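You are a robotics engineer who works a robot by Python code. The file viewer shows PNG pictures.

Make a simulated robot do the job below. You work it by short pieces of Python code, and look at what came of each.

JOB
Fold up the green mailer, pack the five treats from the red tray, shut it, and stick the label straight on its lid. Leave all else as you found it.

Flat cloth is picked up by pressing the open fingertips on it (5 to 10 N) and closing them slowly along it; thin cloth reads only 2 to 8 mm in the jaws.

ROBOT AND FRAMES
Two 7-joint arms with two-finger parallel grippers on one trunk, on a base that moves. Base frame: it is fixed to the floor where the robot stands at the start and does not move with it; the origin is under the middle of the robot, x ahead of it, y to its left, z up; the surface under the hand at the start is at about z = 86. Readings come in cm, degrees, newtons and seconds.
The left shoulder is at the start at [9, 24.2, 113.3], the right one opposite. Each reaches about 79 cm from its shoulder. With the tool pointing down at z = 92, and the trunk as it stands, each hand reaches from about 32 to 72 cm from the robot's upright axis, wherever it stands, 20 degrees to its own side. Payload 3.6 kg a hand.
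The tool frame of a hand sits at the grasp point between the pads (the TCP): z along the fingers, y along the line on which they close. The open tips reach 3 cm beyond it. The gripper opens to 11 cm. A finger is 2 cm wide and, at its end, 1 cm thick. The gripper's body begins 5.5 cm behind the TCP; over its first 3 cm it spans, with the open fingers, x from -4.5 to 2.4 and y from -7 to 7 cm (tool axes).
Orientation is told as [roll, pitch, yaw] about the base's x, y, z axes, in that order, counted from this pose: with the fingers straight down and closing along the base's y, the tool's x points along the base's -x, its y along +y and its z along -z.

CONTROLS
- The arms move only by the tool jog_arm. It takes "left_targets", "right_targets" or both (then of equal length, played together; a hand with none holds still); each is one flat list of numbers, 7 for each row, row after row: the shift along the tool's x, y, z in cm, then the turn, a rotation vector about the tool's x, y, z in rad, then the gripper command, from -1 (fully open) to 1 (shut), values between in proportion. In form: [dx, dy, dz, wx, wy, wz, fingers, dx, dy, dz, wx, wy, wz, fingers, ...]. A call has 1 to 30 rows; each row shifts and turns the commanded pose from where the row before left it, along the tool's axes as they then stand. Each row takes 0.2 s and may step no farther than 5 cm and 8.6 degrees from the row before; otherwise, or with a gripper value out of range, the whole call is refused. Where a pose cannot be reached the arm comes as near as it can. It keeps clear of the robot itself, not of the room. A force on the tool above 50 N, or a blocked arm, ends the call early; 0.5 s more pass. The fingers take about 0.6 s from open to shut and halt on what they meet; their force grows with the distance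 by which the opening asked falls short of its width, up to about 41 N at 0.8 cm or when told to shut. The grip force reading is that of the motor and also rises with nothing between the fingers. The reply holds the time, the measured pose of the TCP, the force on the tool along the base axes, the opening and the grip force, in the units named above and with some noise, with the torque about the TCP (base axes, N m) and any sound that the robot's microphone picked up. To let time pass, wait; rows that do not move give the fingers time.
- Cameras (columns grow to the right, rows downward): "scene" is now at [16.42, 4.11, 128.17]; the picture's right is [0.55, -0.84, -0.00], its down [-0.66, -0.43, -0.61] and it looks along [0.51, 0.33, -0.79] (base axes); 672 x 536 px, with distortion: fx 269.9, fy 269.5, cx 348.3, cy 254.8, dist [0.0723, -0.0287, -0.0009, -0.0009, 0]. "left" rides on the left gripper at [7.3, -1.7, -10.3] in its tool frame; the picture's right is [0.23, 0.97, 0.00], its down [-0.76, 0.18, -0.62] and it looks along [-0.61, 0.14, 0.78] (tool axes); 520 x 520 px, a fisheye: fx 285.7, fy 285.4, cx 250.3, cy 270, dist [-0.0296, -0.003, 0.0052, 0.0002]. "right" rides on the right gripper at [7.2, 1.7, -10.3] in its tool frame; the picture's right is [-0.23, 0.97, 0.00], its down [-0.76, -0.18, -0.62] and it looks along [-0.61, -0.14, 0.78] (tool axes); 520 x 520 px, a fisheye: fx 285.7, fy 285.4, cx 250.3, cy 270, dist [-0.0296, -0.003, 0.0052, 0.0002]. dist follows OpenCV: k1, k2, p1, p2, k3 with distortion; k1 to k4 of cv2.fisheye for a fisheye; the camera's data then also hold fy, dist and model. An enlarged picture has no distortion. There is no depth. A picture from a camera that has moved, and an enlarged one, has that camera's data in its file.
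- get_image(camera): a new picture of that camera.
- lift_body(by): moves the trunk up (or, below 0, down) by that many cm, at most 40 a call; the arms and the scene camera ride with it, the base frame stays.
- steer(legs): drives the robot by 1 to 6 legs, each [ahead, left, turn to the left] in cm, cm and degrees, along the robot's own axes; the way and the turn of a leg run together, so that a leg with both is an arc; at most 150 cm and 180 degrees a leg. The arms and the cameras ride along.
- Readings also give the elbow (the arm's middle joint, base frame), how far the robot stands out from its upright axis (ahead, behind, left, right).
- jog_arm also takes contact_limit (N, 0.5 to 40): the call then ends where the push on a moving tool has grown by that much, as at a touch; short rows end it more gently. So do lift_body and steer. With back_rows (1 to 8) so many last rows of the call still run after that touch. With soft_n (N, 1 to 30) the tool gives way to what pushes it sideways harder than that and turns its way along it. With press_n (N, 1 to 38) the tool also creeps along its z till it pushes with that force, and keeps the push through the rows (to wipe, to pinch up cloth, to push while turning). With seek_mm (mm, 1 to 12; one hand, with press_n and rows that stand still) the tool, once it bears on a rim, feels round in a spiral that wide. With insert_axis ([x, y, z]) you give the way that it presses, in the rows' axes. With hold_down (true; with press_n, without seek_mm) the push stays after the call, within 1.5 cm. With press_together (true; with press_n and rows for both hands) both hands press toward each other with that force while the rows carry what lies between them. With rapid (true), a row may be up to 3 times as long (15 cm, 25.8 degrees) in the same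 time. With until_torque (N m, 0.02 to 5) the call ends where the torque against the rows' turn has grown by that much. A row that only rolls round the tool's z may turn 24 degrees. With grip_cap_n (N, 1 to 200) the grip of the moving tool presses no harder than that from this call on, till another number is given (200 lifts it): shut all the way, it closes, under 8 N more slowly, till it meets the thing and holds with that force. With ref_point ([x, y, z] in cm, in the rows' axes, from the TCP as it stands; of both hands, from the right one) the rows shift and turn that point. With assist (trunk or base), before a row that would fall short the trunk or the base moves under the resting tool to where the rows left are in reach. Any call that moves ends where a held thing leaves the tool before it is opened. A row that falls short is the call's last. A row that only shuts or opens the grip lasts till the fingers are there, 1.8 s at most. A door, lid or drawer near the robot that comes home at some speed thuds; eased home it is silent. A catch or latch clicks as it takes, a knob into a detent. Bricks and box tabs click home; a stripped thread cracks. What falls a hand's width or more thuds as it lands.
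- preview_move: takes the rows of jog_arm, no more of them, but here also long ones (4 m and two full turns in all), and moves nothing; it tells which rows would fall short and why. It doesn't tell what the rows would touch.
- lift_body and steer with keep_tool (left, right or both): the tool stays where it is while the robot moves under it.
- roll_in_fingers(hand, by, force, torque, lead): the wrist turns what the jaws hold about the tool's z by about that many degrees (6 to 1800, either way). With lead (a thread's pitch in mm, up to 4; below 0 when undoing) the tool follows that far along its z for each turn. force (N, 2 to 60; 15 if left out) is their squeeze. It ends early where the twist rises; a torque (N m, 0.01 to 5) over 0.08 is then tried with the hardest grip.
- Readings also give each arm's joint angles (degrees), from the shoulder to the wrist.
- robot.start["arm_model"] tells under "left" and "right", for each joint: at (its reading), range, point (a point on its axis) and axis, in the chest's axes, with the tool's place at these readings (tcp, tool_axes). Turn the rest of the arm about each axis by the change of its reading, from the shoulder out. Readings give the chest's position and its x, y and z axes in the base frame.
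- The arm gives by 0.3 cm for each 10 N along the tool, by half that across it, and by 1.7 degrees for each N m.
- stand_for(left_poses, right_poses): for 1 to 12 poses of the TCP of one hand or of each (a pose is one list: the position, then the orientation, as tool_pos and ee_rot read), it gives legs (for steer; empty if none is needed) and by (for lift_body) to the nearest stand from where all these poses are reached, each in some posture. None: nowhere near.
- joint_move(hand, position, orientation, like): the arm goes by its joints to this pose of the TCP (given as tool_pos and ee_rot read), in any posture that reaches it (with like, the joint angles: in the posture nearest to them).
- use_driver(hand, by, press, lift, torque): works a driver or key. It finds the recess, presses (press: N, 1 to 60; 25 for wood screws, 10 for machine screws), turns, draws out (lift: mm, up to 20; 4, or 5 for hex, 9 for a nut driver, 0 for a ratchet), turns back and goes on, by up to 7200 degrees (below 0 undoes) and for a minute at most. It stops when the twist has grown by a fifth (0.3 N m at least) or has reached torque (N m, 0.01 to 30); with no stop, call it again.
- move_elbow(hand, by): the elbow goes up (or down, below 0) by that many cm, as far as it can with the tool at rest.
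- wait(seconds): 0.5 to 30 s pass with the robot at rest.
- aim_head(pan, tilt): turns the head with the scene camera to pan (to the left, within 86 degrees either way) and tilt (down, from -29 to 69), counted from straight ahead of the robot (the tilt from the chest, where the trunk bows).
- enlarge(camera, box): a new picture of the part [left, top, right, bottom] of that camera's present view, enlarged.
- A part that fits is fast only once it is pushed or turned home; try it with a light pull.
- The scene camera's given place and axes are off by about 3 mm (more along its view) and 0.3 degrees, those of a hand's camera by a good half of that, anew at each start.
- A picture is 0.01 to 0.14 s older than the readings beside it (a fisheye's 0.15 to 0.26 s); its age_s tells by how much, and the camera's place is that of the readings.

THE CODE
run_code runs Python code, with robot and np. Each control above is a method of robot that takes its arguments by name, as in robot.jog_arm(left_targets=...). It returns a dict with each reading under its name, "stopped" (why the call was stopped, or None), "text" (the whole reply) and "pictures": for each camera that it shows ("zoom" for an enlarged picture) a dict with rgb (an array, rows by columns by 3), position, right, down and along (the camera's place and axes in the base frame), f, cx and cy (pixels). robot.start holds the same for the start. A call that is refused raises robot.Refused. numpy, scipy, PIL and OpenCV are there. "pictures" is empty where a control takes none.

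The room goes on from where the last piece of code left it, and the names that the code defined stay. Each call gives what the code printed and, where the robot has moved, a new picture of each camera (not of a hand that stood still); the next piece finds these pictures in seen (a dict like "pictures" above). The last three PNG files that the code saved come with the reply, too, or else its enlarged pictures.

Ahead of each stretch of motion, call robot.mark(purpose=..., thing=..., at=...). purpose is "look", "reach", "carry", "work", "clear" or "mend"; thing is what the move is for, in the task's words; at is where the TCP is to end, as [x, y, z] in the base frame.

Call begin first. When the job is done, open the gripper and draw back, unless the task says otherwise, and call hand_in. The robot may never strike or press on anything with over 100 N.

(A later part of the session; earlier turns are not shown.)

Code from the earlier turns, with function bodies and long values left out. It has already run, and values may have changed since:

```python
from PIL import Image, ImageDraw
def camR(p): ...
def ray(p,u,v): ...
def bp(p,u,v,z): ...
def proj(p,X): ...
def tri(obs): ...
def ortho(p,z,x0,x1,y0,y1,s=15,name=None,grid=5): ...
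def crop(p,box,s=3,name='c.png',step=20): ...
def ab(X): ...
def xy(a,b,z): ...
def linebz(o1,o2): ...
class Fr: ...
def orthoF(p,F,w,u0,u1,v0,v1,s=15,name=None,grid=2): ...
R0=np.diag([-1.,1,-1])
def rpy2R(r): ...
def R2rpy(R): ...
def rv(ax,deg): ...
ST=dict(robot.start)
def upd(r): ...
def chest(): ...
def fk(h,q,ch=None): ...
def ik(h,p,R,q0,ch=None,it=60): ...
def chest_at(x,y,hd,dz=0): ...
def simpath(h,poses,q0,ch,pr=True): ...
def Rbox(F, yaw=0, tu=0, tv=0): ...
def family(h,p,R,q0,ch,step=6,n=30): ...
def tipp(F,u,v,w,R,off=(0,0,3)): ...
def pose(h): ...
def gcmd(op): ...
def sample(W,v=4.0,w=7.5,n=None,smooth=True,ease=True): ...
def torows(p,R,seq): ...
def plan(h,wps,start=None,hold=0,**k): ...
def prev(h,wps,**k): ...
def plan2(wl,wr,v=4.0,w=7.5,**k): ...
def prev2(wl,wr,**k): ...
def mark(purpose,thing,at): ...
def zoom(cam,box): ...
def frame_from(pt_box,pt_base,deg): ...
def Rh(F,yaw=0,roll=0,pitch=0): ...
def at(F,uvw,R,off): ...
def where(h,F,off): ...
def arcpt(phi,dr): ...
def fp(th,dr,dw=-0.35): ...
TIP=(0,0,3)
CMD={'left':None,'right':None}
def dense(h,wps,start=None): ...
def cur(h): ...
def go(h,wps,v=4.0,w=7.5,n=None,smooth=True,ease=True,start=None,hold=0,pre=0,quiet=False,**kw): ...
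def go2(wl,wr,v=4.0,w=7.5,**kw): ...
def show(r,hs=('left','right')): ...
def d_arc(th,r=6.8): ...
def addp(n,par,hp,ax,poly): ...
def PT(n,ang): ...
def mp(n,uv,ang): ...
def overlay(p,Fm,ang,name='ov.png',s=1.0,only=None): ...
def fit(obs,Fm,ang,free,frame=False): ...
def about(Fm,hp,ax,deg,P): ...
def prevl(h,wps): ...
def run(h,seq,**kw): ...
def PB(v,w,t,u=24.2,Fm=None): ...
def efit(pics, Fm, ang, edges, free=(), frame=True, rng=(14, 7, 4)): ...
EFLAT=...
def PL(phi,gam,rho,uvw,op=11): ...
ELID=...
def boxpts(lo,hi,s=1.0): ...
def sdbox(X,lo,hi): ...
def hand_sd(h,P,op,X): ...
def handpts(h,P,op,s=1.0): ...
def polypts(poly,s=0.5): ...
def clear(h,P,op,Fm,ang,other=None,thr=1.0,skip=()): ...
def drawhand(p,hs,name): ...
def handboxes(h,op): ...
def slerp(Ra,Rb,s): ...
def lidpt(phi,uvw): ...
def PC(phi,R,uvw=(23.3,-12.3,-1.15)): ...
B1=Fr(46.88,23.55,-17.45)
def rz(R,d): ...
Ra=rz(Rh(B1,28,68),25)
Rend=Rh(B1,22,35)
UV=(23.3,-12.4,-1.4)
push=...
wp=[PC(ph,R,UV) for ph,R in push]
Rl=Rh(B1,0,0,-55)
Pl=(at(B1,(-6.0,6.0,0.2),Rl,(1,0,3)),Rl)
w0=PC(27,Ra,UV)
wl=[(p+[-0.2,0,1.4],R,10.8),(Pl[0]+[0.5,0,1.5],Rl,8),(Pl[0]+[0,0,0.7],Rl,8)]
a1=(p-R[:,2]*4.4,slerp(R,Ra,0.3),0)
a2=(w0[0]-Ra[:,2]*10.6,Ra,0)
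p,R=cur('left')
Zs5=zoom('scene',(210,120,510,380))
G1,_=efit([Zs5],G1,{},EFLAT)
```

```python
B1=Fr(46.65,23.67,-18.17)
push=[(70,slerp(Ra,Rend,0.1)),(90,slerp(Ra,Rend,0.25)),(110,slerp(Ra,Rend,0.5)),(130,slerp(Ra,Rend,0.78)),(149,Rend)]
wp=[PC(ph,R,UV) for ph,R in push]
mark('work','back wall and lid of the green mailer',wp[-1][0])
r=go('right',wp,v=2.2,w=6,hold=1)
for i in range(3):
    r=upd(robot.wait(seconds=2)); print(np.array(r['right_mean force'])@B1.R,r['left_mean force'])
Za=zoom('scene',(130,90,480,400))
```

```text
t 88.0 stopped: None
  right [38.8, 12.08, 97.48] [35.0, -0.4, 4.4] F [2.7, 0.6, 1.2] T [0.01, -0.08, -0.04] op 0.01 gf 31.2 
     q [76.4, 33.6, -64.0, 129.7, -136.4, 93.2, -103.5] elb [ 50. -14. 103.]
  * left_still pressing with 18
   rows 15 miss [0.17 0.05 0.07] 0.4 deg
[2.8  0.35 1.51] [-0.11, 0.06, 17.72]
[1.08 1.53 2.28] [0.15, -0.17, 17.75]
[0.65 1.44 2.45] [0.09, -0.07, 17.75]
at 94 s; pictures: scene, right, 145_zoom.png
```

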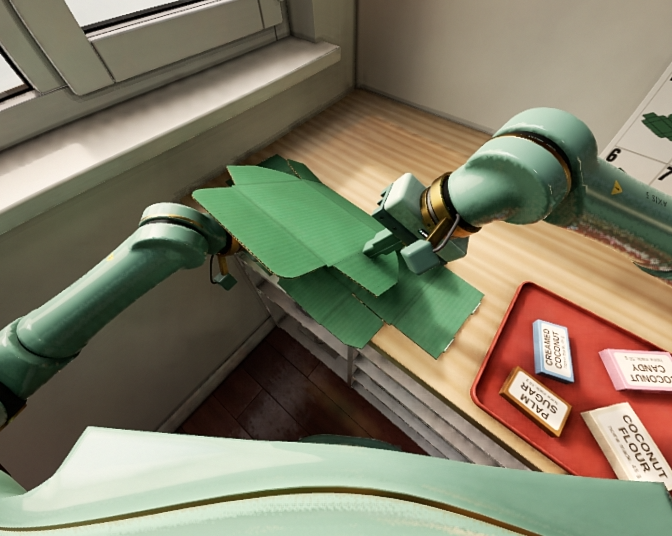

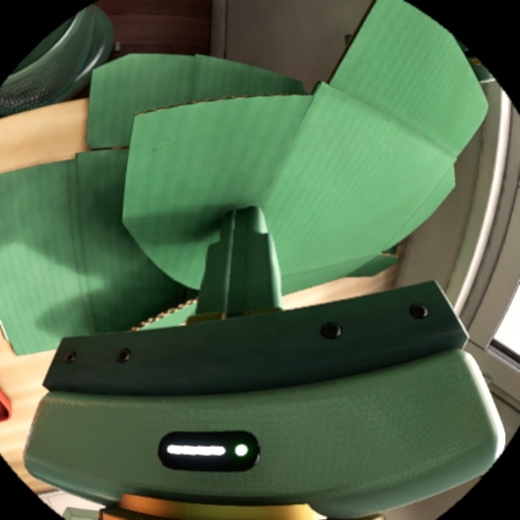

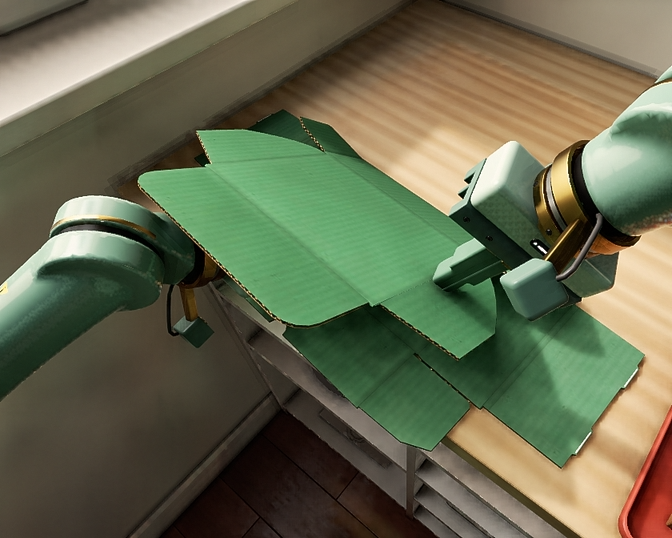

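```python
Zb=zoom('right',(110,0,500,320))
Pr=seen['right']
obs=[(Za,'lid',(31,-11.2),(381,305)),(Za,'lid',(31,11.2),(210,163)),(Za,'flapR',(27.9,-18),(459,359)),(Za,'flapL',(27.9,18),(197,131)),(Za,'back',(15.7,11.2),(326,152)),(Za,'bearL',(8.6,19.4),(313,119))][:5]
G,a=fit(obs,G1,{'back':148},['back','lid','flapR','flapL'])
obs2=[(Pr,'lid',(31,-11.2),(313,95)),(Pr,'lid',(31,11.2),(455,160)),(Pr,'flapR',(27.9,-18),(132,115)),(Pr,'flapR',(22.3,-18),(123,219))]
G,a=fit(obs2,B1,{'back':148},['back','lid','flapR'])
G,a=fit(obs+obs2,G1,{'back':148},['back','lid','flapR','flapL'])
overlay(Za,G1,a,'o1.png'); overlay(Pr,B1,a,'o2.png',s=1.5)
print(clear('left',pose('left'),8,B1,a,skip=('base',)))
```

```text
fit {'back': np.float64(138.6), 'lid': np.float64(14.9), 'flapR': np.float64(15.2), 'flapL': np.float64(1.0)} [46.9  23.72 86.1 ] -18.17 res [0.39 0.39 0.05 0.08 0.22]
fit {'back': np.float64(138.2), 'lid': np.float64(16.9), 'flapR': np.float64(16.5)} [46.65 23.67 86.1 ] -18.17 res [0.41 0.17 0.45 0.39]
fit {'back': np.float64(139.7), 'lid': np.float64(14.3), 'flapR': np.float64(15.6), 'flapL': np.float64(-1.2)} [46.9  23.72 86.1 ] -18.17 res [0.45 0.52 0.23 0.11 0.16 0.41 0.13 0.65 0.57]
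['motor/lid 0.8', 'motor/tuck 0.4', 'neck/tuck 0.6', 'wrist/tuck 0.5', 'table 0.2']
at 94 s; pictures: o1.png, o2.png
```

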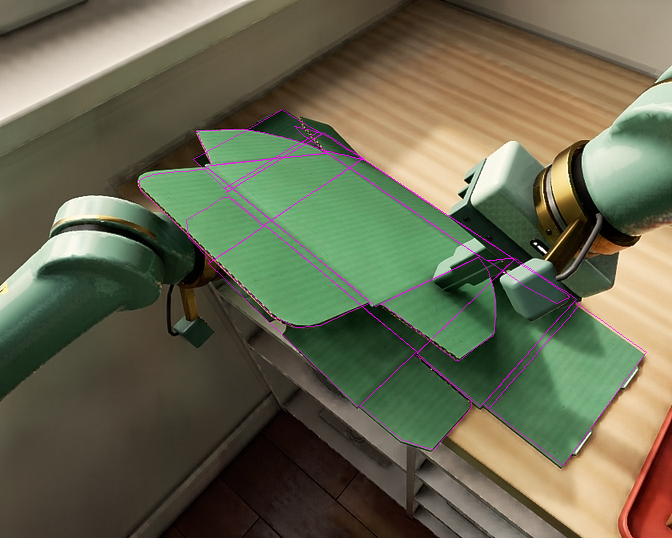

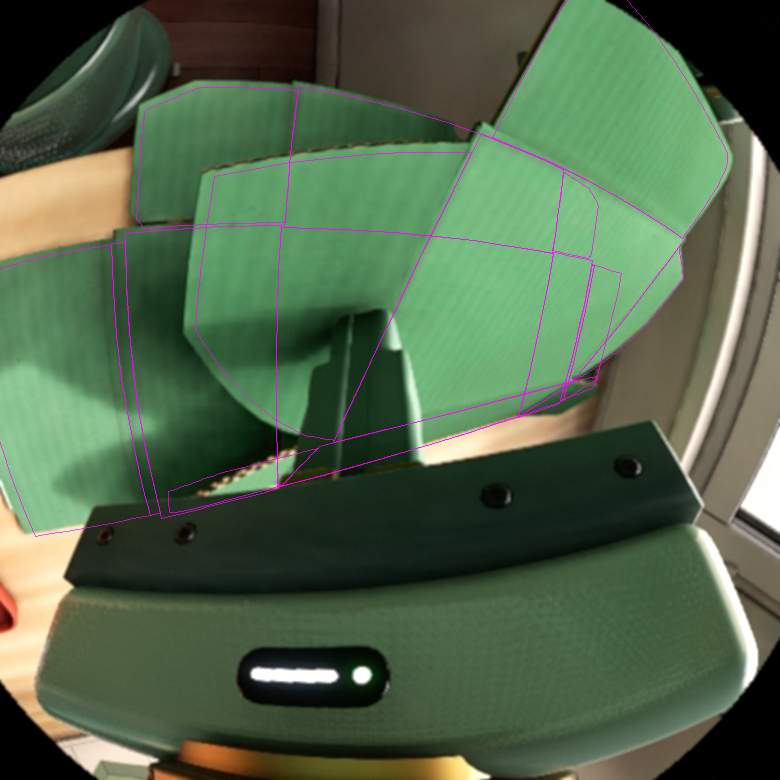

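```python
def PCw(n,uvw,ang,R): return (B1(mp(n,[uvw],ang)[0])-R@np.array([0,0,2.2]),R,0)
Re2=Rh(B1,10,25,10)
st=[('lid',(20,-10.2,-1.2),dict(back=143,lid=9),slerp(Rend,Re2,0.4)),('lid',(16.5,-9,-1.2),dict(back=148,lid=3),slerp(Rend,Re2,0.8)),('back',(14.2,-8.8,-1.15),dict(back=154,lid=-3),Re2),('back',(14.0,-8.8,-1.15),dict(back=168,lid=-22),Re2)]
ws=[PCw(*s) for s in st]
for s,w in zip(st,ws): print(s[2],B1.inv(w[0]+3*w[1][:,2]),clear('right',w[:2],0,B1,s[2],other=('left',pose('left'),8),thr=0.8),clear('left',pose('left'),8,B1,s[2],skip=('base',),thr=0.6))
prevl('right',ws)
```

```text
{'back': 143, 'lid': 9} [-1.64 -9.82  7.47] ['fA/lid 0.3', 'fB/lid 0.1', 'fB/flapR 0.2'] ['motor/tuck 0.5', 'table 0.2']
{'back': 148, 'lid': 3} [ 1.09 -8.67  5.24] ['fB/back 0.4', 'fA/lid 0.4', 'fB/lid 0.1'] ['motor/lid 0.4', 'motor/tuck 0.2', 'neck/tuck 0.6', 'wrist/tuck 0.4', 'table 0.2']
{'back': 154, 'lid': -3} [ 2.65 -8.49  3.46] ['fA/back 0.4', 'fB/back 0.1', 'fA/lid 0.8', 'fB/lid 0.8'] ['motor/lid -0.4', 'motor/tuck -0.6', 'neck/tuck -0.2', 'wrist/tuck -0.1', 'table 0.2']
{'back': 168, 'lid': -22} [ 2.03 -8.49  2.07] ['fA/back 0.6', 'fB/back 0.2'] ['motor/lid -0.9', 'motor/tuck -0.9', 'neck/tuck -0.1', 'wrist/tuck 0.3', 'table 0.2']
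every row is in reach
at 94 s; pictures: scene
```

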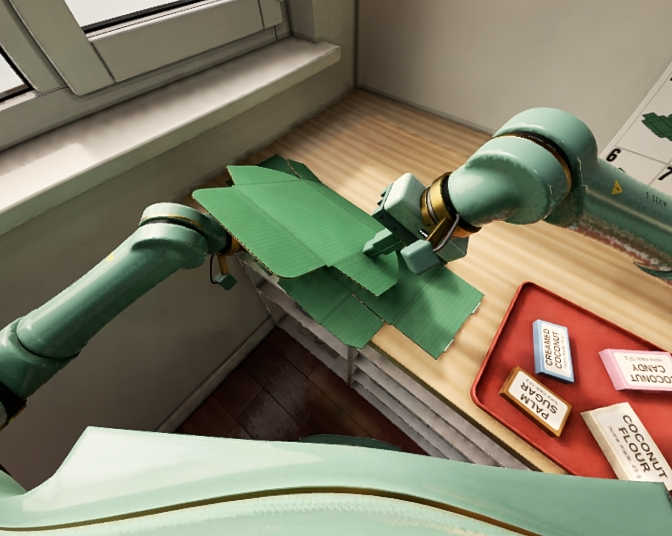

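```python
mark('work','back wall of the green mailer',ws[-1][0])
r=go('right',ws,v=0.9,w=4,hold=3,contact_limit=12)
print(np.array(r['right_force'])@B1.R,where('right',B1,TIP))
Za=zoom('scene',(130,90,480,400))
```

```text
t 98.2 stopped: stopped in row 11 (right hand): the force on the tool changed by as much as was asked; the commanded pose now lies on the row's line, as far along as the tool got
  right [45.47, 13.75, 94.26] [27.3, 8.3, -6.0] F [3.4, -1.1, 3.0] T [0.0, -0.1, -0.02] op 0.01 gf 31.2 
     q [78.1, 30.0, -66.2, 110.8, -131.3, 94.8, -106.0] elb [ 50. -12. 103.]
  * left_still pressing with 18
   rows 18 miss [-0.75  0.1   3.41] 3.4 deg
[3.57 0.02 3.  ] [ 1.31 -8.53  5.52]
at 98 s; pictures: scene, right, 151_zoom.png
```

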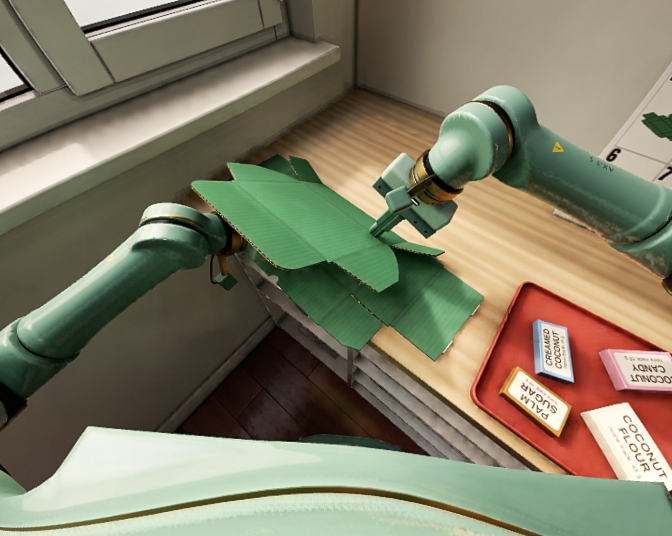

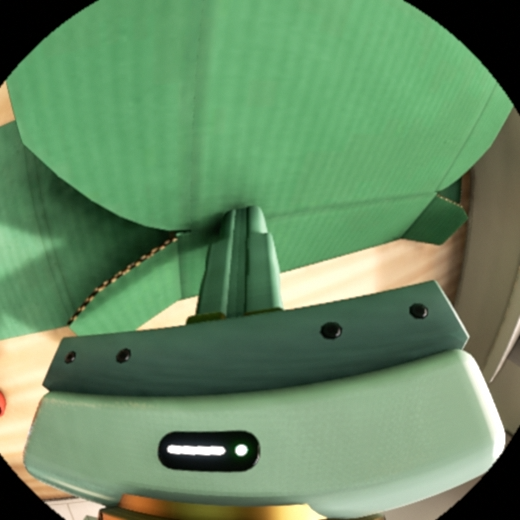

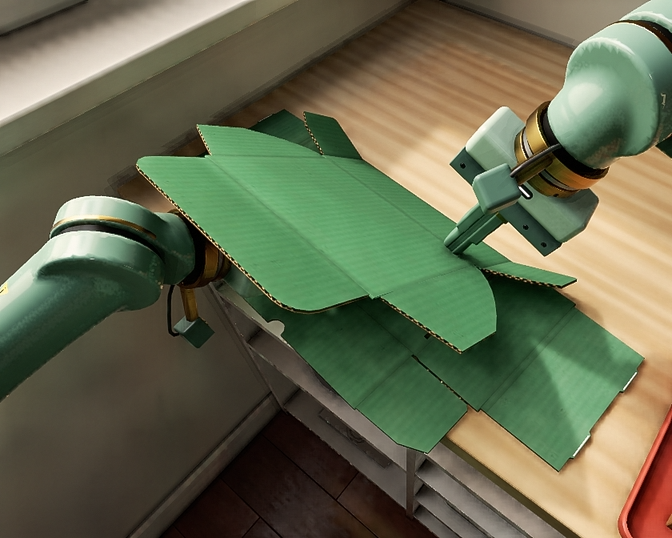

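```python
Zs5=zoom('scene',(210,120,510,380)); G1,_=efit([Zs5],G1,{},EFLAT[:4]+EFLAT[5:])
obs=[(Za,'lid',(31,-11.2),(381,298)),(Za,'lid',(31,11.2),(209,154)),(Za,'flapR',(27.9,-18),(461,352)),(Za,'flapL',(27.9,18),(198,125)),(Za,'back',(15.7,11.2),(325,156)),(Za,'bearL',(13.85,19.4),(305,113)),(Za,'bearR',(8.6,-19.4),(577,279))]
G,a=fit(obs,G1,{'back':148},['back','lid','flapR','flapL','bearL','bearR'])
overlay(Za,G1,a,'o1.png')
Image.fromarray(zoom('scene',(380,205,470,285))['rgb']).save('o2.png')
Image.fromarray(zoom('right',(50,200,250,350))['rgb']).save('o3.png')
```

```text
efit {} [46.69 23.67] -19.18 n 57 med px 0.48
fit {'back': np.float64(142.4), 'lid': np.float64(5.5), 'flapR': np.float64(9.0), 'flapL': np.float64(1.5), 'bearL': np.float64(-18.1), 'bearR': np.float64(-19.6)} [46.69 23.67 86.1 ] -19.18 res [0.51 0.35 0.03 0.16 0.19 0.32 0.12]
at 98 s; pictures: o1.png, o2.png, o3.png
```

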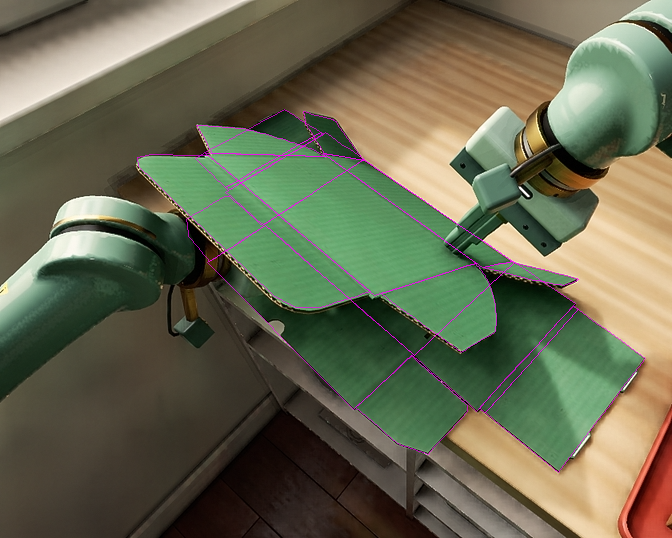

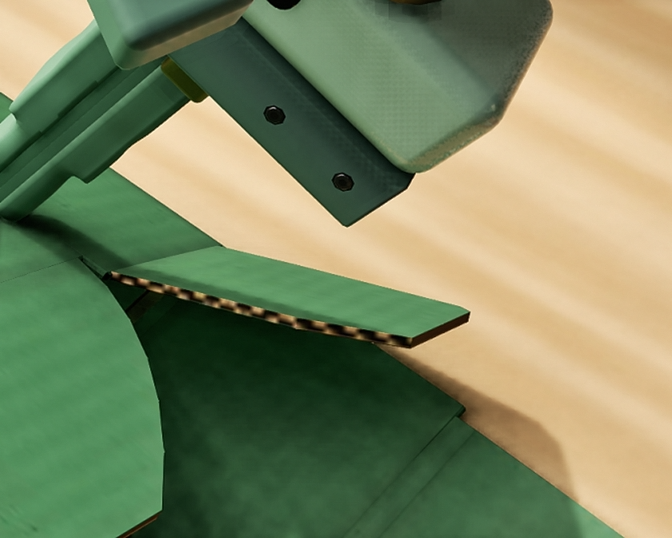

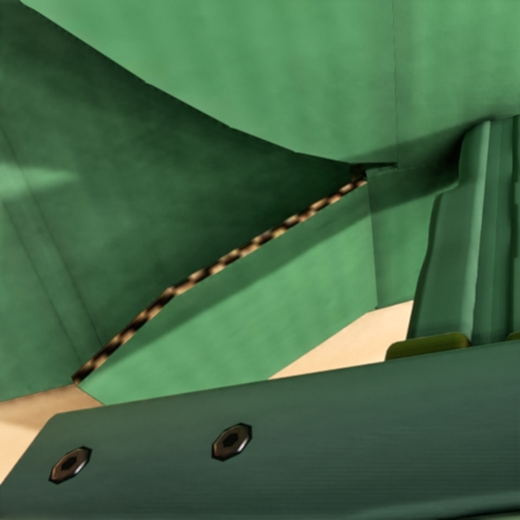

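```python
B1=Fr(46.45,23.62,-19.18)
st=[('lid',(19.5,-10.3,-1.5),dict(back=133,lid=6),slerp(Rend,Re2,0.5)),('lid',(22,-12,-1.5),dict(back=118,lid=4),slerp(Ra,Rend,0.8)),('lid',(23,-12.6,-1.5),dict(back=95,lid=2),slerp(Ra,Rend,0.4)),('lid',(23,-12.8,-1.5),dict(back=72),slerp(Ra,Rend,0.15)),('lid',(23,-13,-1.5),dict(back=52),Ra)]
ws=[PCw(*s) for s in st]
for s,w in zip(st,ws): print(s[2],clear('right',w[:2],0,B1,dict(s[2],bearR=-10,flapR=8),thr=0.5))
prevl('right',ws)
mark('work','back wall of the green mailer',ws[-1][0])
r=go('right',ws,v=2.2,w=6,hold=1)
Za=zoom('scene',(210,0,530,320))
Zs5=zoom('scene',(210,120,510,380)); G1,_=efit([Zs5],G1,{},EFLAT)
for b0 in(55,70): G,a=efit([Za],G1,dict(back=b0,flapR=8,bearR=-5),ELID+[('flapR',(22.3,-18),(27.9,-18))],free=['back','lid','tuck','flapL','flapR','bearR'],frame=False,rng=(25,12,5))
overlay(Za,G,a,'o1.png')
```

```text
{'back': 133, 'lid': 6} ['fB/lid 0.3', 'fB/flapR 0.3']
{'back': 118, 'lid': 4} ['fB/flapR 0.5']
{'back': 95, 'lid': 2} []
{'back': 72} ['fA/flapR 0.5']
{'back': 52} ['fA/flapR 0.5']
every row is in reach
t 101.4 stopped: None
  right [59.79, 3.37, 97.76] [65.4, 22.9, 0.7] F [-0.2, 0.2, 1.0] T [0.01, -0.02, 0.02] op 0.01 gf 31.9 
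     q [57.6, 43.1, -36.1, 87.7, -89.2, 79.4, -146.9] elb [ 48. -22.  98.]
  * left_still pressing with 18
   rows 15 miss [-0.27  0.12 -0.22] 0.6 deg
efit {} [46.45 23.59] -20.14 n 60 med px 0.47
efit {'back': 81.4, 'lid': -12.2, 'tuck': -17.4, 'flapL': 18.4, 'flapR': 12.1, 'bearR': -4.4} [46.45 23.59] -20.14 n 54 med px 0.47
efit {'back': 81.9, 'lid': -1.3, 'tuck': 4.6, 'flapL': -0.0, 'flapR': 8.0, 'bearR': -5.1} [46.45 23.59] -20.14 n 76 med px 0.50
at 101 s; pictures: scene, right, o1.png
```

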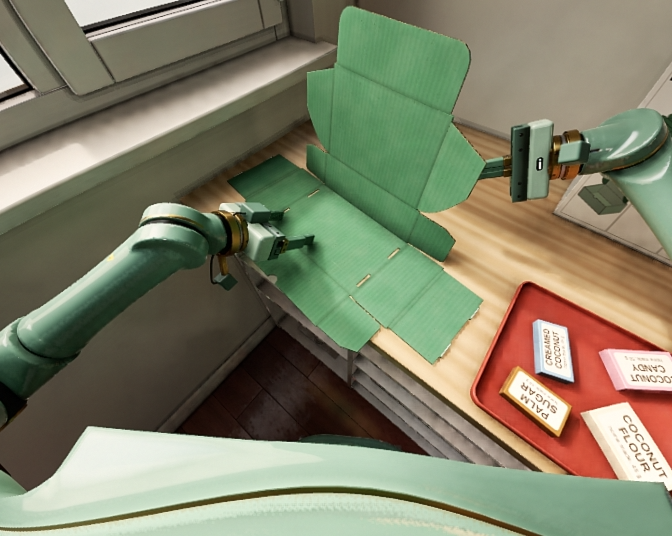

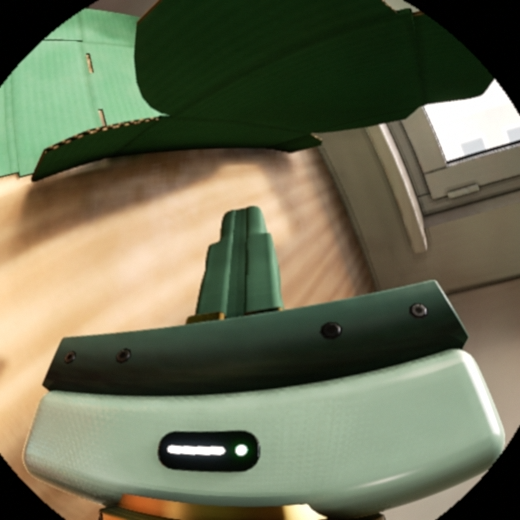

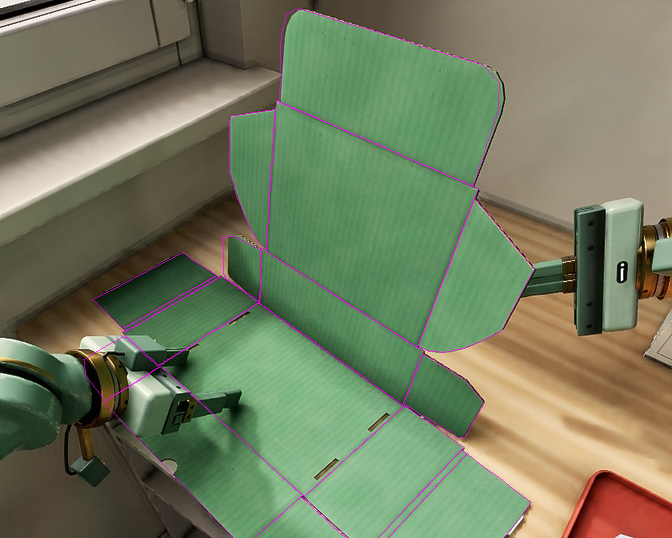

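```python
B1=Fr(46.2,23.55,-20.14); ANG=dict(back=82,lid=-1,flapR=8,bearR=-5)
def earC(eps,su,sv,r=5.8,off=1.3,h=1.9,du=0.25):
    # su=+1 back ear, -1 front ear; sv=+1 left, -1 right
    e=np.radians(eps); return np.array([su*(7.9+du-r*np.sin(e)+off*np.cos(e)),sv*(11.95+r*np.cos(e)+off*np.sin(e)),h])
def PT0(c,R,Fm=None): return ((Fm or B1)(np.array(c,float))-R@np.array([0,0,2.3]),R,0)
sw=[(-22,Rh(B1,8,48,0)),(0,Rh(B1,4,48,0)),(30,Rh(B1,0,47,-4)),(60,Rh(B1,0,42,-12)),(90,Rh(B1,0,32,-22)),(120,Rh(B1,0,22,-28)),(140,Rh(B1,0,16,-30)),(158,Rh(B1,0,12,-31))]
we=[PT0(earC(e,1,-1,h=2.1),R) for e,R in sw]
pre=PT0((16,-17.5,6),Rh(B1,16,56))
for (e,R),w in zip(sw,we): print(e,np.round(earC(e,1,-1),1),clear('right',w[:2],0,B1,dict(ANG,back=(82 if e<0 else 89 if e<100 else 80),bearR=max(e,-5)),other=('left',pose('left'),8),thr=1.0))
print(clear('right',pre[:2],0,B1,ANG))
prevl('right',[pre]+we); simpath('right',[w[:2] for w in [pre]+we],ST['right_joint angles'],chest());
```

```text
-22 [ 11.5 -16.8   1.9] ['table 0.9']
0 [  9.5 -17.8   1.9] ['fA/bearR 0.4', 'fB/bearR 0.5', 'sA/bearR 0.5', 'sB/bearR 0.6', 'fB/outR 0.8', 'table 0.9']
30 [  6.4 -17.6   1.9] ['fA/bearR 0.1', 'fB/bearR 0.5', 'sA/bearR 0.7', 'fB/outR 0.6', 'table 0.8']
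60 [  3.8 -16.    1.9] ['fA/bearR -0.0', 'fB/bearR 0.6', 'sA/bearR 0.8', 'fB/outR 0.6', 'table 0.7']
90 [  2.4 -13.2   1.9] ['fA/bearR 0.1', 'fB/bearR 0.9', 'fA/outR 1.0', 'fB/outR 0.6', 'table 0.7']
120 [  2.5 -10.2   1.9] ['fA/base 0.9', 'fB/base 0.6', 'fA/bearR -0.0', 'fB/bearR 0.5', 'table 0.7']
140 [ 3.4 -8.3  1.9] ['fA/base 0.8', 'fB/base 0.6', 'fA/bearR 0.0', 'fB/bearR 0.4', 'table 0.8']
158 [ 4.8 -7.1  1.9] ['fA/base 0.8', 'fB/base 0.7', 'fA/bearR 0.0', 'fB/bearR 0.3', 'table 0.8']
[]
right hand would fall short: row 5, 6, 7, 8 (row 5: joint 5 at its end (1 is at the shoulder); short by 2.2 cm and 6.0 degrees; another posture of the arm reaches the last pose; with assist the robot looks for a place from which the rows are in reach)
right err 0.0 max 0.0 [  45.   56.  -35.  112. -104.   62. -140.] elbow [ 45. -30.  99.] wrist [ 56.  -4. 104.]
right err 0.0 max 0.0 [  45.   55.  -44.  123. -129.   63. -113.] elbow [ 45. -29.  98.] wrist [ 49.  -1. 102.]
right err 0.0 max 0.0 [  41.   56.  -43.  130. -139.   64. -103.] elbow [ 44. -30.  98.] wrist [ 46.  -1. 102.]
right err 0.0 max 0.0 [  41.   52.  -48.  138. -159.   73.  -92.] elbow [ 44. -29.  96.] wrist [ 41.  -0. 103.]
right err 1.2 max 1.2 [  97.   48. -107.  138. -163.   68.  -57.] elbow [ 51. -21. 111.] wrist [ 38.   4. 105.]
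right err 0.0 max 1.0 [ 124.   17. -131.  134. -162.   73.  -29.] elbow [ 49.  -6. 123.] wrist [ 32.   9. 105.]
right err 0.0 max 0.0 [ 127.    5. -128.  123. -143.   76.  -38.] elbow [ 45.   0. 125.] wrist [ 31.  16. 106.]
right err 0.0 max 0.0 [ 127.    0. -128.  114. -133.   77.  -46.] elbow [ 44.   2. 125.] wrist [ 31.  20. 106.]
right err 0.0 max 0.0 [ 126.   -2. -128.  107. -128.   77.  -52.] elbow [ 43.   3. 125.] wrist [ 32.  23. 106.]
at 101 s; pictures: scene
```

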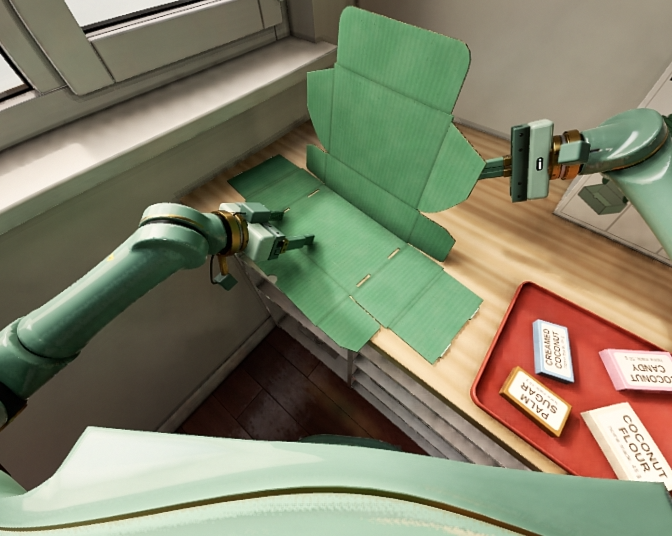

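```python
sw=[(-22,Rh(B1,12,47,0)),(0,Rh(B1,12,45,0)),(30,Rh(B1,10,41,0)),(60,Rh(B1,6,31,-3)),(90,Rh(B1,0,19,-8)),(120,Rh(B1,0,10,-12)),(140,Rh(B1,0,6,-16)),(158,Rh(B1,0,4,-19))]
we=[PT0(earC(e,1,-1,h=2.0),R) for e,R in sw]
for (e,R),w in zip(sw,we): print(e,[c for c in clear('right',w[:2],0,B1,dict(ANG,back=(82 if e<0 else 90 if e<100 else 82),bearR=max(e,-5)),other=('left',pose('left'),8),thr=1.2) if c[0]!='f'])
prevl('right',[pre]+we); simpath('right',[w[:2] for w in [pre]+we],ST['right_joint angles'],chest());
```

```text
-22 ['table 0.8']
0 ['sA/bearR 0.6', 'sB/bearR 0.8', 'table 0.8']
30 ['sA/bearR 0.8', 'body/flapR 0.5', 'table 0.8']
60 ['sA/bearR 0.7', 'table 0.8']
90 ['sA/bearR 0.5', 'table 0.9']
120 ['sA/bearR 0.3', 'table 0.9']
140 ['sA/bearR 0.4', 'table 1.0']
158 ['sA/bearR 0.8', 'table 0.9']
every row is in reach
right err 0.0 max 0.0 [  45.   56.  -35.  112. -104.   62. -140.] elbow [ 45. -30.  99.] wrist [ 56.  -4. 104.]
right err 0.0 max 0.0 [  46.   54.  -44.  121. -125.   65. -120.] elbow [ 45. -29.  98.] wrist [ 50.  -1. 103.]
right err 0.0 max 0.0 [  46.   55.  -45.  125. -129.   67. -115.] elbow [ 45. -29.  98.] wrist [ 48.  -1. 103.]
right err 0.0 max 0.0 [  49.   52.  -50.  131. -140.   76. -106.] elbow [ 45. -27.  98.] wrist [ 45.   1. 104.]
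right err 0.0 max 0.0 [  61.   43.  -61.  132. -155.   96.  -99.] elbow [ 48. -21.  98.] wrist [ 40.   6. 106.]
right err 0.0 max 0.0 [  76.   29.  -75.  124. -163.  115.  -92.] elbow [ 50. -12. 102.] wrist [ 37.  13. 108.]
right err 0.0 max 0.0 [  84.   19.  -81.  111. -162.  122.  -96.] elbow [ 49.  -6. 105.] wrist [ 36.  20. 109.]
right err 0.0 max 0.0 [  88.   14.  -84.  104. -162.  125.  -98.] elbow [ 49.  -3. 106.] wrist [ 36.  23. 108.]
right err 0.0 max 0.0 [  90.   11.  -87.   98. -163.  125. -100.] elbow [ 48.  -2. 107.] wrist [ 37.  25. 108.]
at 101 s; pictures: scene
```

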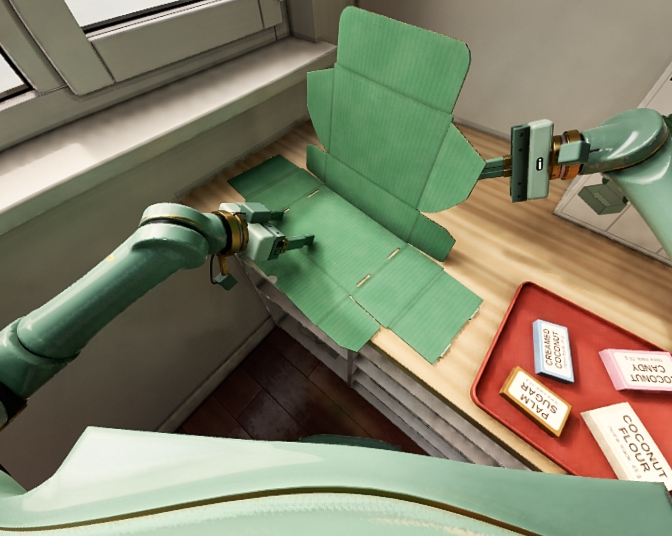

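```python
mark('reach','right back ear of the green mailer',we[0][0])
r=upd(robot.move_elbow(hand='right',by=8)); show(r,('right',))
prevl('right',[pre]+we)
```

```text
t 102.7 stopped: None
  right [59.68, 3.46, 97.86] [65.3, 22.9, 0.5] F [-0.7, -0.4, 0.3] T [-0.01, 0.02, 0.02] op 0.01 gf 31.8 
     q [77.9, 53.2, -70.4, 87.8, -59.4, 60.9, -152.7] elb [ 49. -25. 106.]
  * left_still pressing with 18
every row is in reach
at 103 s; pictures: scene
```

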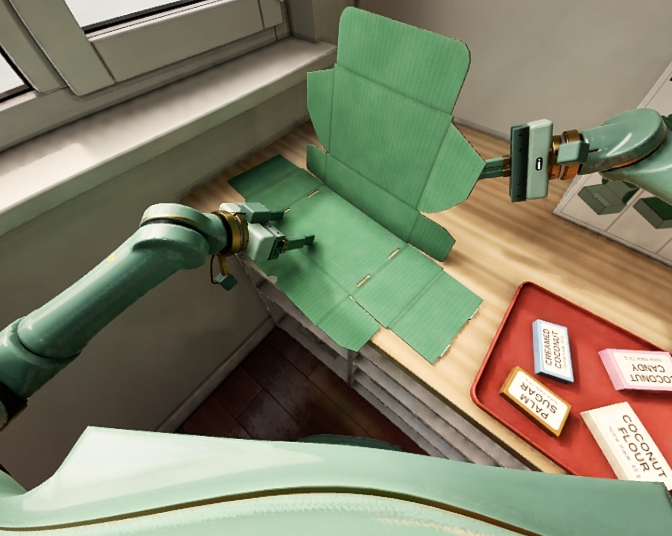

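```python
mark('work','right back ear of the green mailer',we[4][0])
r=go('right',[pre]+we[:5],v=1.8,w=6,hold=2)
print(where('right',B1,(0,0,2.3)))
Za=zoom('scene',(330,160,500,300))
```

```text
t 106.6 stopped: None
  right [43.07, 9.74, 90.14] [18.5, -8.3, -19.7] F [0.0, -0.3, 0.1] T [-0.01, -0.03, -0.02] op 0.01 gf 31.2 
     q [96.1, 30.4, -95.3, 124.3, -145.4, 94.1, -72.8] elb [ 52. -11. 110.]
  * left_mean force [0.49, -0.15, 17.73]
  * left_still pressing with 18
  * right_mean force [-0.32, -0.58, 0.31]
   rows 19 miss [-0.23  0.04 -0.11] 0.7 deg
[  2.13 -13.31   1.88]
at 107 s; pictures: scene, right, 169_zoom.png
```

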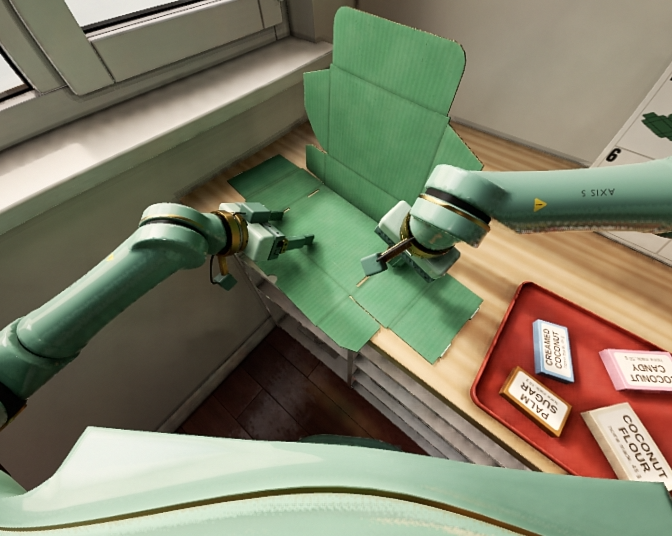

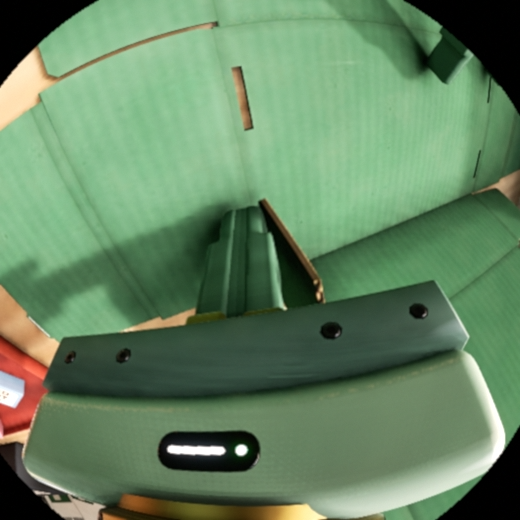

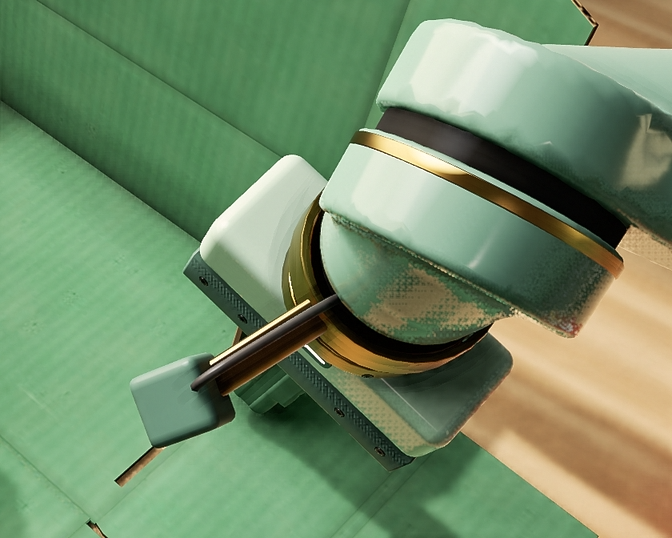

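```python
we2=[PT0(earC(e,1,-1,r=5.6,h=2.0),R) for e,R in [(105,Rh(B1,0,14,-10))]+sw[5:]]
mark('work','right back ear of the green mailer',we2[-1][0])
r=go('right',we2,v=1.5,w=6,hold=3)
print(where('right',B1,(0,0,2.3)))
Pr=seen['right']
```

```text
t 108.7 stopped: None
  right [47.15, 15.36, 90.08] [3.5, -19.0, -19.8] F [0.5, -1.4, 0.5] T [-0.01, 0.0, -0.03] op 0.01 gf 31.4 
     q [104.3, 10.0, -102.8, 98.4, -139.0, 104.8, -83.3] elb [ 48.  -1. 114.]
  * left_mean force [-0.08, 0.16, 17.52]
  * left_still pressing with 18
  * right_mean force [-0.62, -0.94, -0.12]
   rows 10 miss [-0.35  0.17 -0.19] 0.5 deg
[ 4.46 -7.22  1.81]
at 109 s; pictures: scene, right
```

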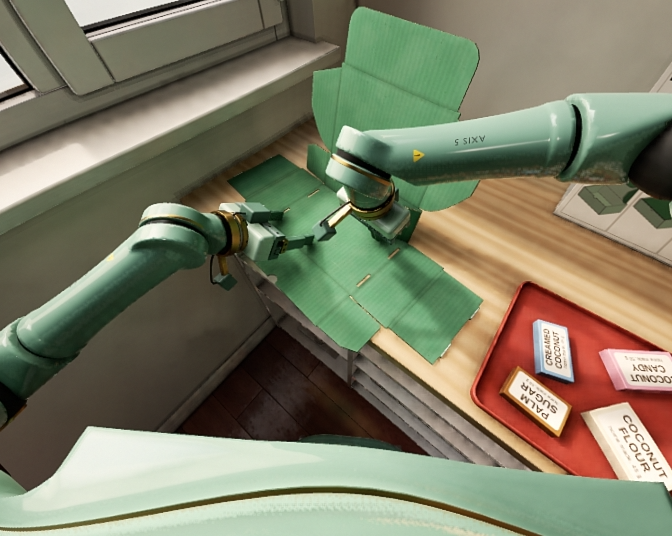

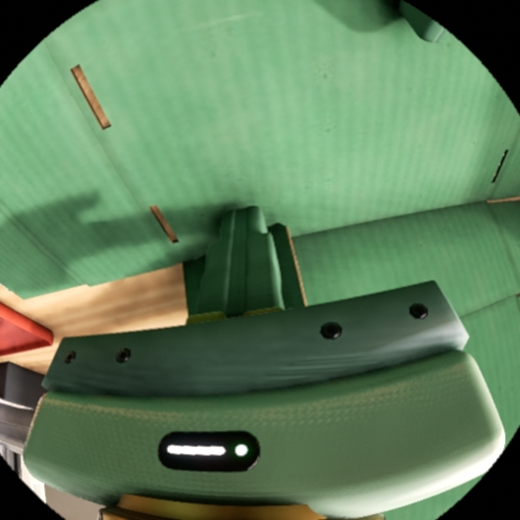

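```python
Za=zoom('scene',(270,0,530,260)); 
G,a=efit([Za],G1,dict(back=72,lid=-1,flapR=8),ELID[:6],free=['back'],frame=False,rng=(25,12,5))
Zb=zoom('right',(170,180,330,330))
G,a2=fit([(Pr,'bearR',(8.6,-19.4),(287,227)),],B1,dict(a,bearR=150),['bearR'])
overlay(Zb,B1,a2,'o1.png')
```

```text
efit {'back': 77.4} [46.45 23.59] -20.14 n 48 med px 1.48
fit {'bearR': np.float64(90.0)} [46.2  23.55 86.1 ] -20.14 res [1.06]
at 109 s; pictures: o1.png
```

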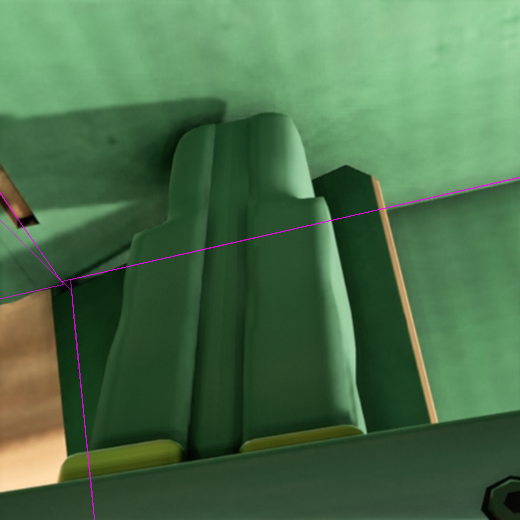

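```python
for b in(70,77):
  for e in(90,130,140,150,160,170): print(b,e,proj(Zb,B1(mp('bearR',[(8.6,-19.4),(8.15,-19.0),(12,-19.4)],dict(back=b,bearR=e)))).round().tolist())
obs=[(Zb,'bearR',(8.6,-19.4),(378,178)),(Zb,'bearR',(8.15,-19.0),(346,165))]
G,a2=fit(obs,B1,dict(back=75,bearR=155),['bearR','back'])
overlay(Zb,B1,a2,'o1.png'); overlay(Za,G1,a2,'o2.png')
```

```text
70 90 [[-123.0, 190.0], [-109.0, 170.0], [-99.0, 450.0]]
70 130 [[255.0, 156.0], [236.0, 141.0], [303.0, 386.0]]
70 140 [[322.0, 166.0], [298.0, 150.0], [370.0, 381.0]]
70 150 [[371.0, 179.0], [345.0, 164.0], [418.0, 380.0]]
70 160 [[402.0, 196.0], [376.0, 180.0], [448.0, 383.0]]
70 170 [[418.0, 214.0], [392.0, 198.0], [461.0, 388.0]]
77 90 [[-130.0, 125.0], [-114.0, 113.0], [-126.0, 369.0]]
77 130 [[246.0, 111.0], [228.0, 101.0], [289.0, 328.0]]
77 140 [[314.0, 129.0], [291.0, 118.0], [360.0, 334.0]]
77 150 [[365.0, 152.0], [339.0, 140.0], [412.0, 345.0]]
77 160 [[398.0, 178.0], [372.0, 165.0], [445.0, 359.0]]
77 170 [[416.0, 205.0], [390.0, 191.0], [461.0, 374.0]]
fit {'bearR': np.float64(151.2), 'back': np.float64(70.5)} [46.2  23.55 86.1 ] -20.14 res [0.05 0.05]
at 109 s; pictures: o1.png, o2.png
```

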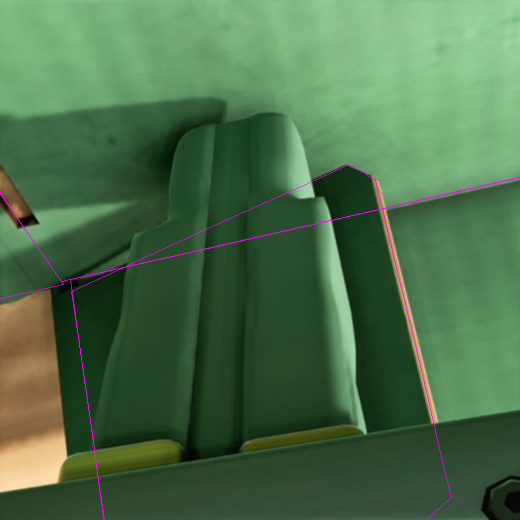

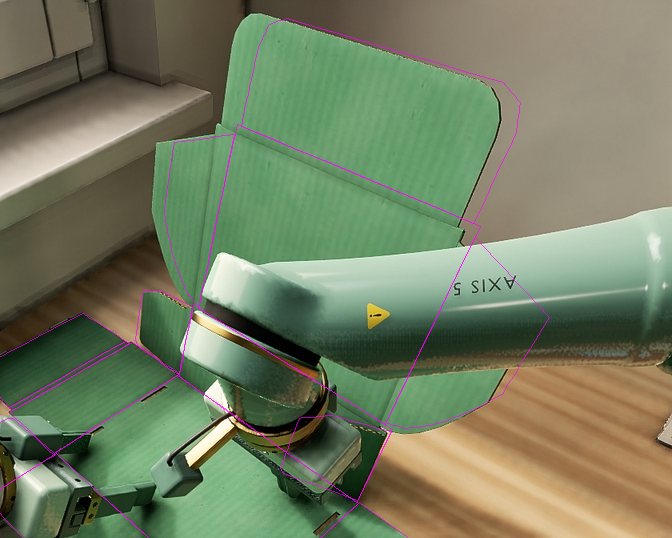

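```python
ret=[PT0(earC(135,1,-1,r=5.6,h=2.3),Rh(B1,0,7,-15)),PT0(earC(108,1,-1,r=5.7,h=3.5),Rh(B1,-3,12,-9)),PT0(earC(88,1,-1,r=6.2,h=6),Rh(B1,-10,14,-4)),PT0((0,-13.5,10.5),Rh(B1,-22,10,0))]
prevl('right',ret)
mark('clear','right back ear of the green mailer',ret[-1][0])
r=go('right',ret,v=2.2,w=7)
Pr=seen['right']
def FW(th,t,s,op,v=-7.5,pit=0,r=None,out=0):
    a=np.radians(th); tt=np.radians(t)
    if r is None:
        E=np.array([-7.9-7.7*np.cos(a)-0.25*np.sin(a),0.25+7.7*np.sin(a)-0.25*np.cos(a)]); T=E-s*np.array([-np.sin(tt),np.cos(tt)])-[out,0]
    else: T=np.array([-7.9-r*np.cos(a)-0.25*np.sin(a),0.25+r*np.sin(a)-0.25*np.cos(a)])
    R=B1.R@rv([1,0,0],pit)@rv([0,0,1],-90)@rv([1,0,0],t)@R0
    return (at(B1,(T[0],v,T[1]),R,(0,-op/2,3)),R,op)
fw=[(0,FW(0,20,1.3,11,out=0.7,pit=8)),(0,FW(0,20,1.3,11,pit=8)),(20,FW(20,20,1.6,11,pit=8)),(45,FW(45,16,2,11,pit=12)),(70,FW(70,9,2.2,9,pit=16)),(95,FW(95,4,0,6.5,r=5.6,pit=19)),(120,FW(120,0,0,5,r=5.8,pit=20)),(148,FW(148,0,0,4.5,r=6.2,pit=20))]
Rl=Rh(B1,0,0,0); Pl=(at(B1,(2.0,6.2,0.25),Rl,TIP),Rl)
ANG=dict(back=82,lid=-1,flapR=8,bearR=90)
for th,w in fw: print(th,clear('right',w[:2],w[2],B1,dict(ANG,front=th),other=('left',Pl,8),thr=1.0),clear('left',Pl,8,B1,dict(ANG,front=th),skip=('base',),thr=1.2))
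prevl('right',[(fw[0][1][0]+[0,0,5],fw[0][1][1])]+[w for _,w in fw]); simpath('right',[(fw[0][1][0]+[0,0,5],fw[0][1][1])]+[w[:2] for _,w in fw],ST['right_joint angles'],chest());
```

```text
every row is in reach
t 111.0 stopped: None
  right [40.75, 10.63, 98.68] [9.5, 0.0, -42.0] F [0.0, 0.8, 0.3] T [-0.01, -0.01, 0.01] op 0.01 gf 31.5 
     q [104.6, 24.1, -85.1, 118.2, -128.7, 110.0, -59.3] elb [ 51.  -8. 115.]
  * left_still pressing with 18
   rows 9 miss [-0.53  0.05 -0.19] 0.5 deg
0 ['fB/front 0.7'] ['fA/outL 1.0', 'table 0.2']
0 ['fB/front 0.0'] ['fA/outL 1.0', 'table 0.2']
20 ['fB/front 0.1', 'sB/front 0.9'] ['fA/outL 1.0', 'table 0.2']
45 ['fB/front 0.2', 'sB/front 0.5'] ['fA/outL 1.0', 'table 0.2']
70 ['fB/front 0.2', 'sB/front 0.4'] ['fA/outL 1.0', 'table 0.2']
95 ['fB/front 0.3', 'sB/front 0.7'] ['fA/outL 1.0', 'table 0.2']
120 ['fB/front 0.2'] ['fA/outL 1.0', 'table 0.2']
148 ['fB/front 0.1'] ['fA/outL 1.0', 'table 0.2']
every row is in reach
right err 0.0 max 0.0 [  99.   -7.  -90.  107. -157.  133.   15.] elbow [ 43.   7. 112.] wrist [ 20.  25. 112.]
right err 0.0 max 0.0 [  93.   -7.  -95.  106. -161.  129.   17.] elbow [ 43.   6. 109.] wrist [ 20.  25. 107.]
right err 0.0 max 0.0 [  93.   -6.  -95.  106. -161.  128.   17.] elbow [ 43.   6. 109.] wrist [ 21.  25. 107.]
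right err 0.0 max 0.0 [  96.   -5.  -93.  107. -159.  130.   15.] elbow [ 44.   6. 110.] wrist [ 22.  25. 110.]
right err 0.0 max 0.0 [  96.    2.  -88.  112. -158.  127.   14.] elbow [ 46.   3. 110.] wrist [ 25.  23. 112.]
right err 0.0 max 0.0 [  91.    9.  -82.  115. -156.  121.   12.] elbow [ 48.  -1. 108.] wrist [ 29.  21. 113.]
right err 0.0 max 0.0 [  87.   14.  -77.  116. -154.  116.    9.] elbow [ 49.  -3. 106.] wrist [ 32.  19. 113.]
right err 0.0 max 0.0 [  83.   18.  -74.  115. -151.  111.    5.] elbow [ 49.  -6. 105.] wrist [ 35.  19. 112.]
right err 0.0 max 0.0 [  81.   21.  -74.  114. -151.  108.    2.] elbow [ 49.  -7. 104.] wrist [ 37.  18. 111.]
at 111 s; pictures: scene, right
```

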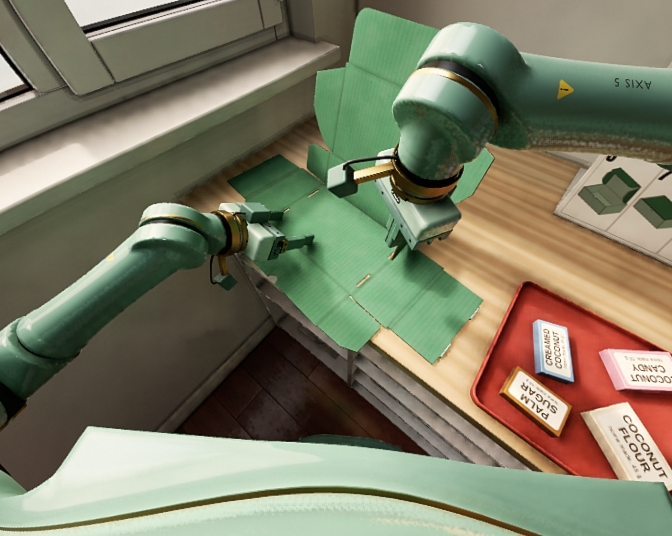

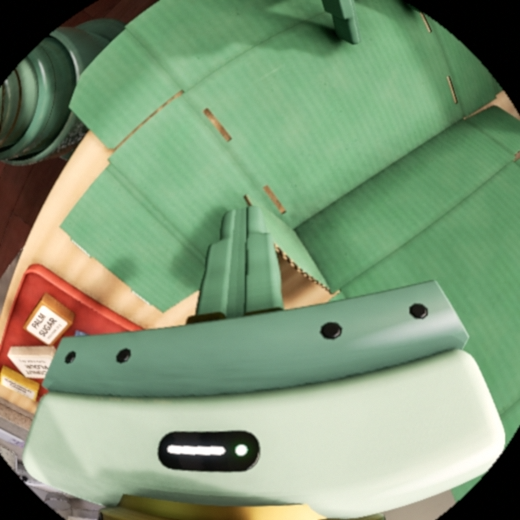

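```python
G,a=fit([(Pr,'bearR',(8.15,-19.0),(246,195))],B1,dict(back=82,bearR=85),['bearR'])
p,R=pose('left'); CMD['left']=None
Rm=Rh(B1,0,0,-25)
wl=[(p+[0.3,0,2.0],Rh(B1,0,0,-50),8),(at(B1,(-1.5,6.4,2.6),Rm,TIP),Rm,8),(Pl[0]+[0,0,1.3],Rl,8)]
s0=fw[0][1]
Rmid=B1.R@rv([1,0,0],10)@rv([0,0,1],-60)@rv([1,0,0],8)@R0
wr=[(B1(-5,-14,13),Rmid,6),(s0[0]+[0,0,4.0]+B1.R@np.array([0,-1.5,0]),s0[1],11)]
sl,sr=prev2(wl,wr,v=2.5,w=7)
for a_,b_ in zip(sl,sr): print(clear('right',b_[:2],b_[2],B1,ANG,other=('left',a_[:2],a_[2]),thr=1.5),clear('left',a_[:2],a_[2],B1,ANG,thr=0.8))
```

```text
fit {'bearR': np.float64(133.3)} [46.2  23.55 86.1 ] -20.14 res [0.08]
13 rows: every row is in reach
[] ['fA/base 0.7', 'fB/base 0.7']
[] []
[] []
[] []
[] []
[] []
[] []
[] []
[] []
[] []
[] []
[] []
[] []
at 111 s; pictures: scene
```

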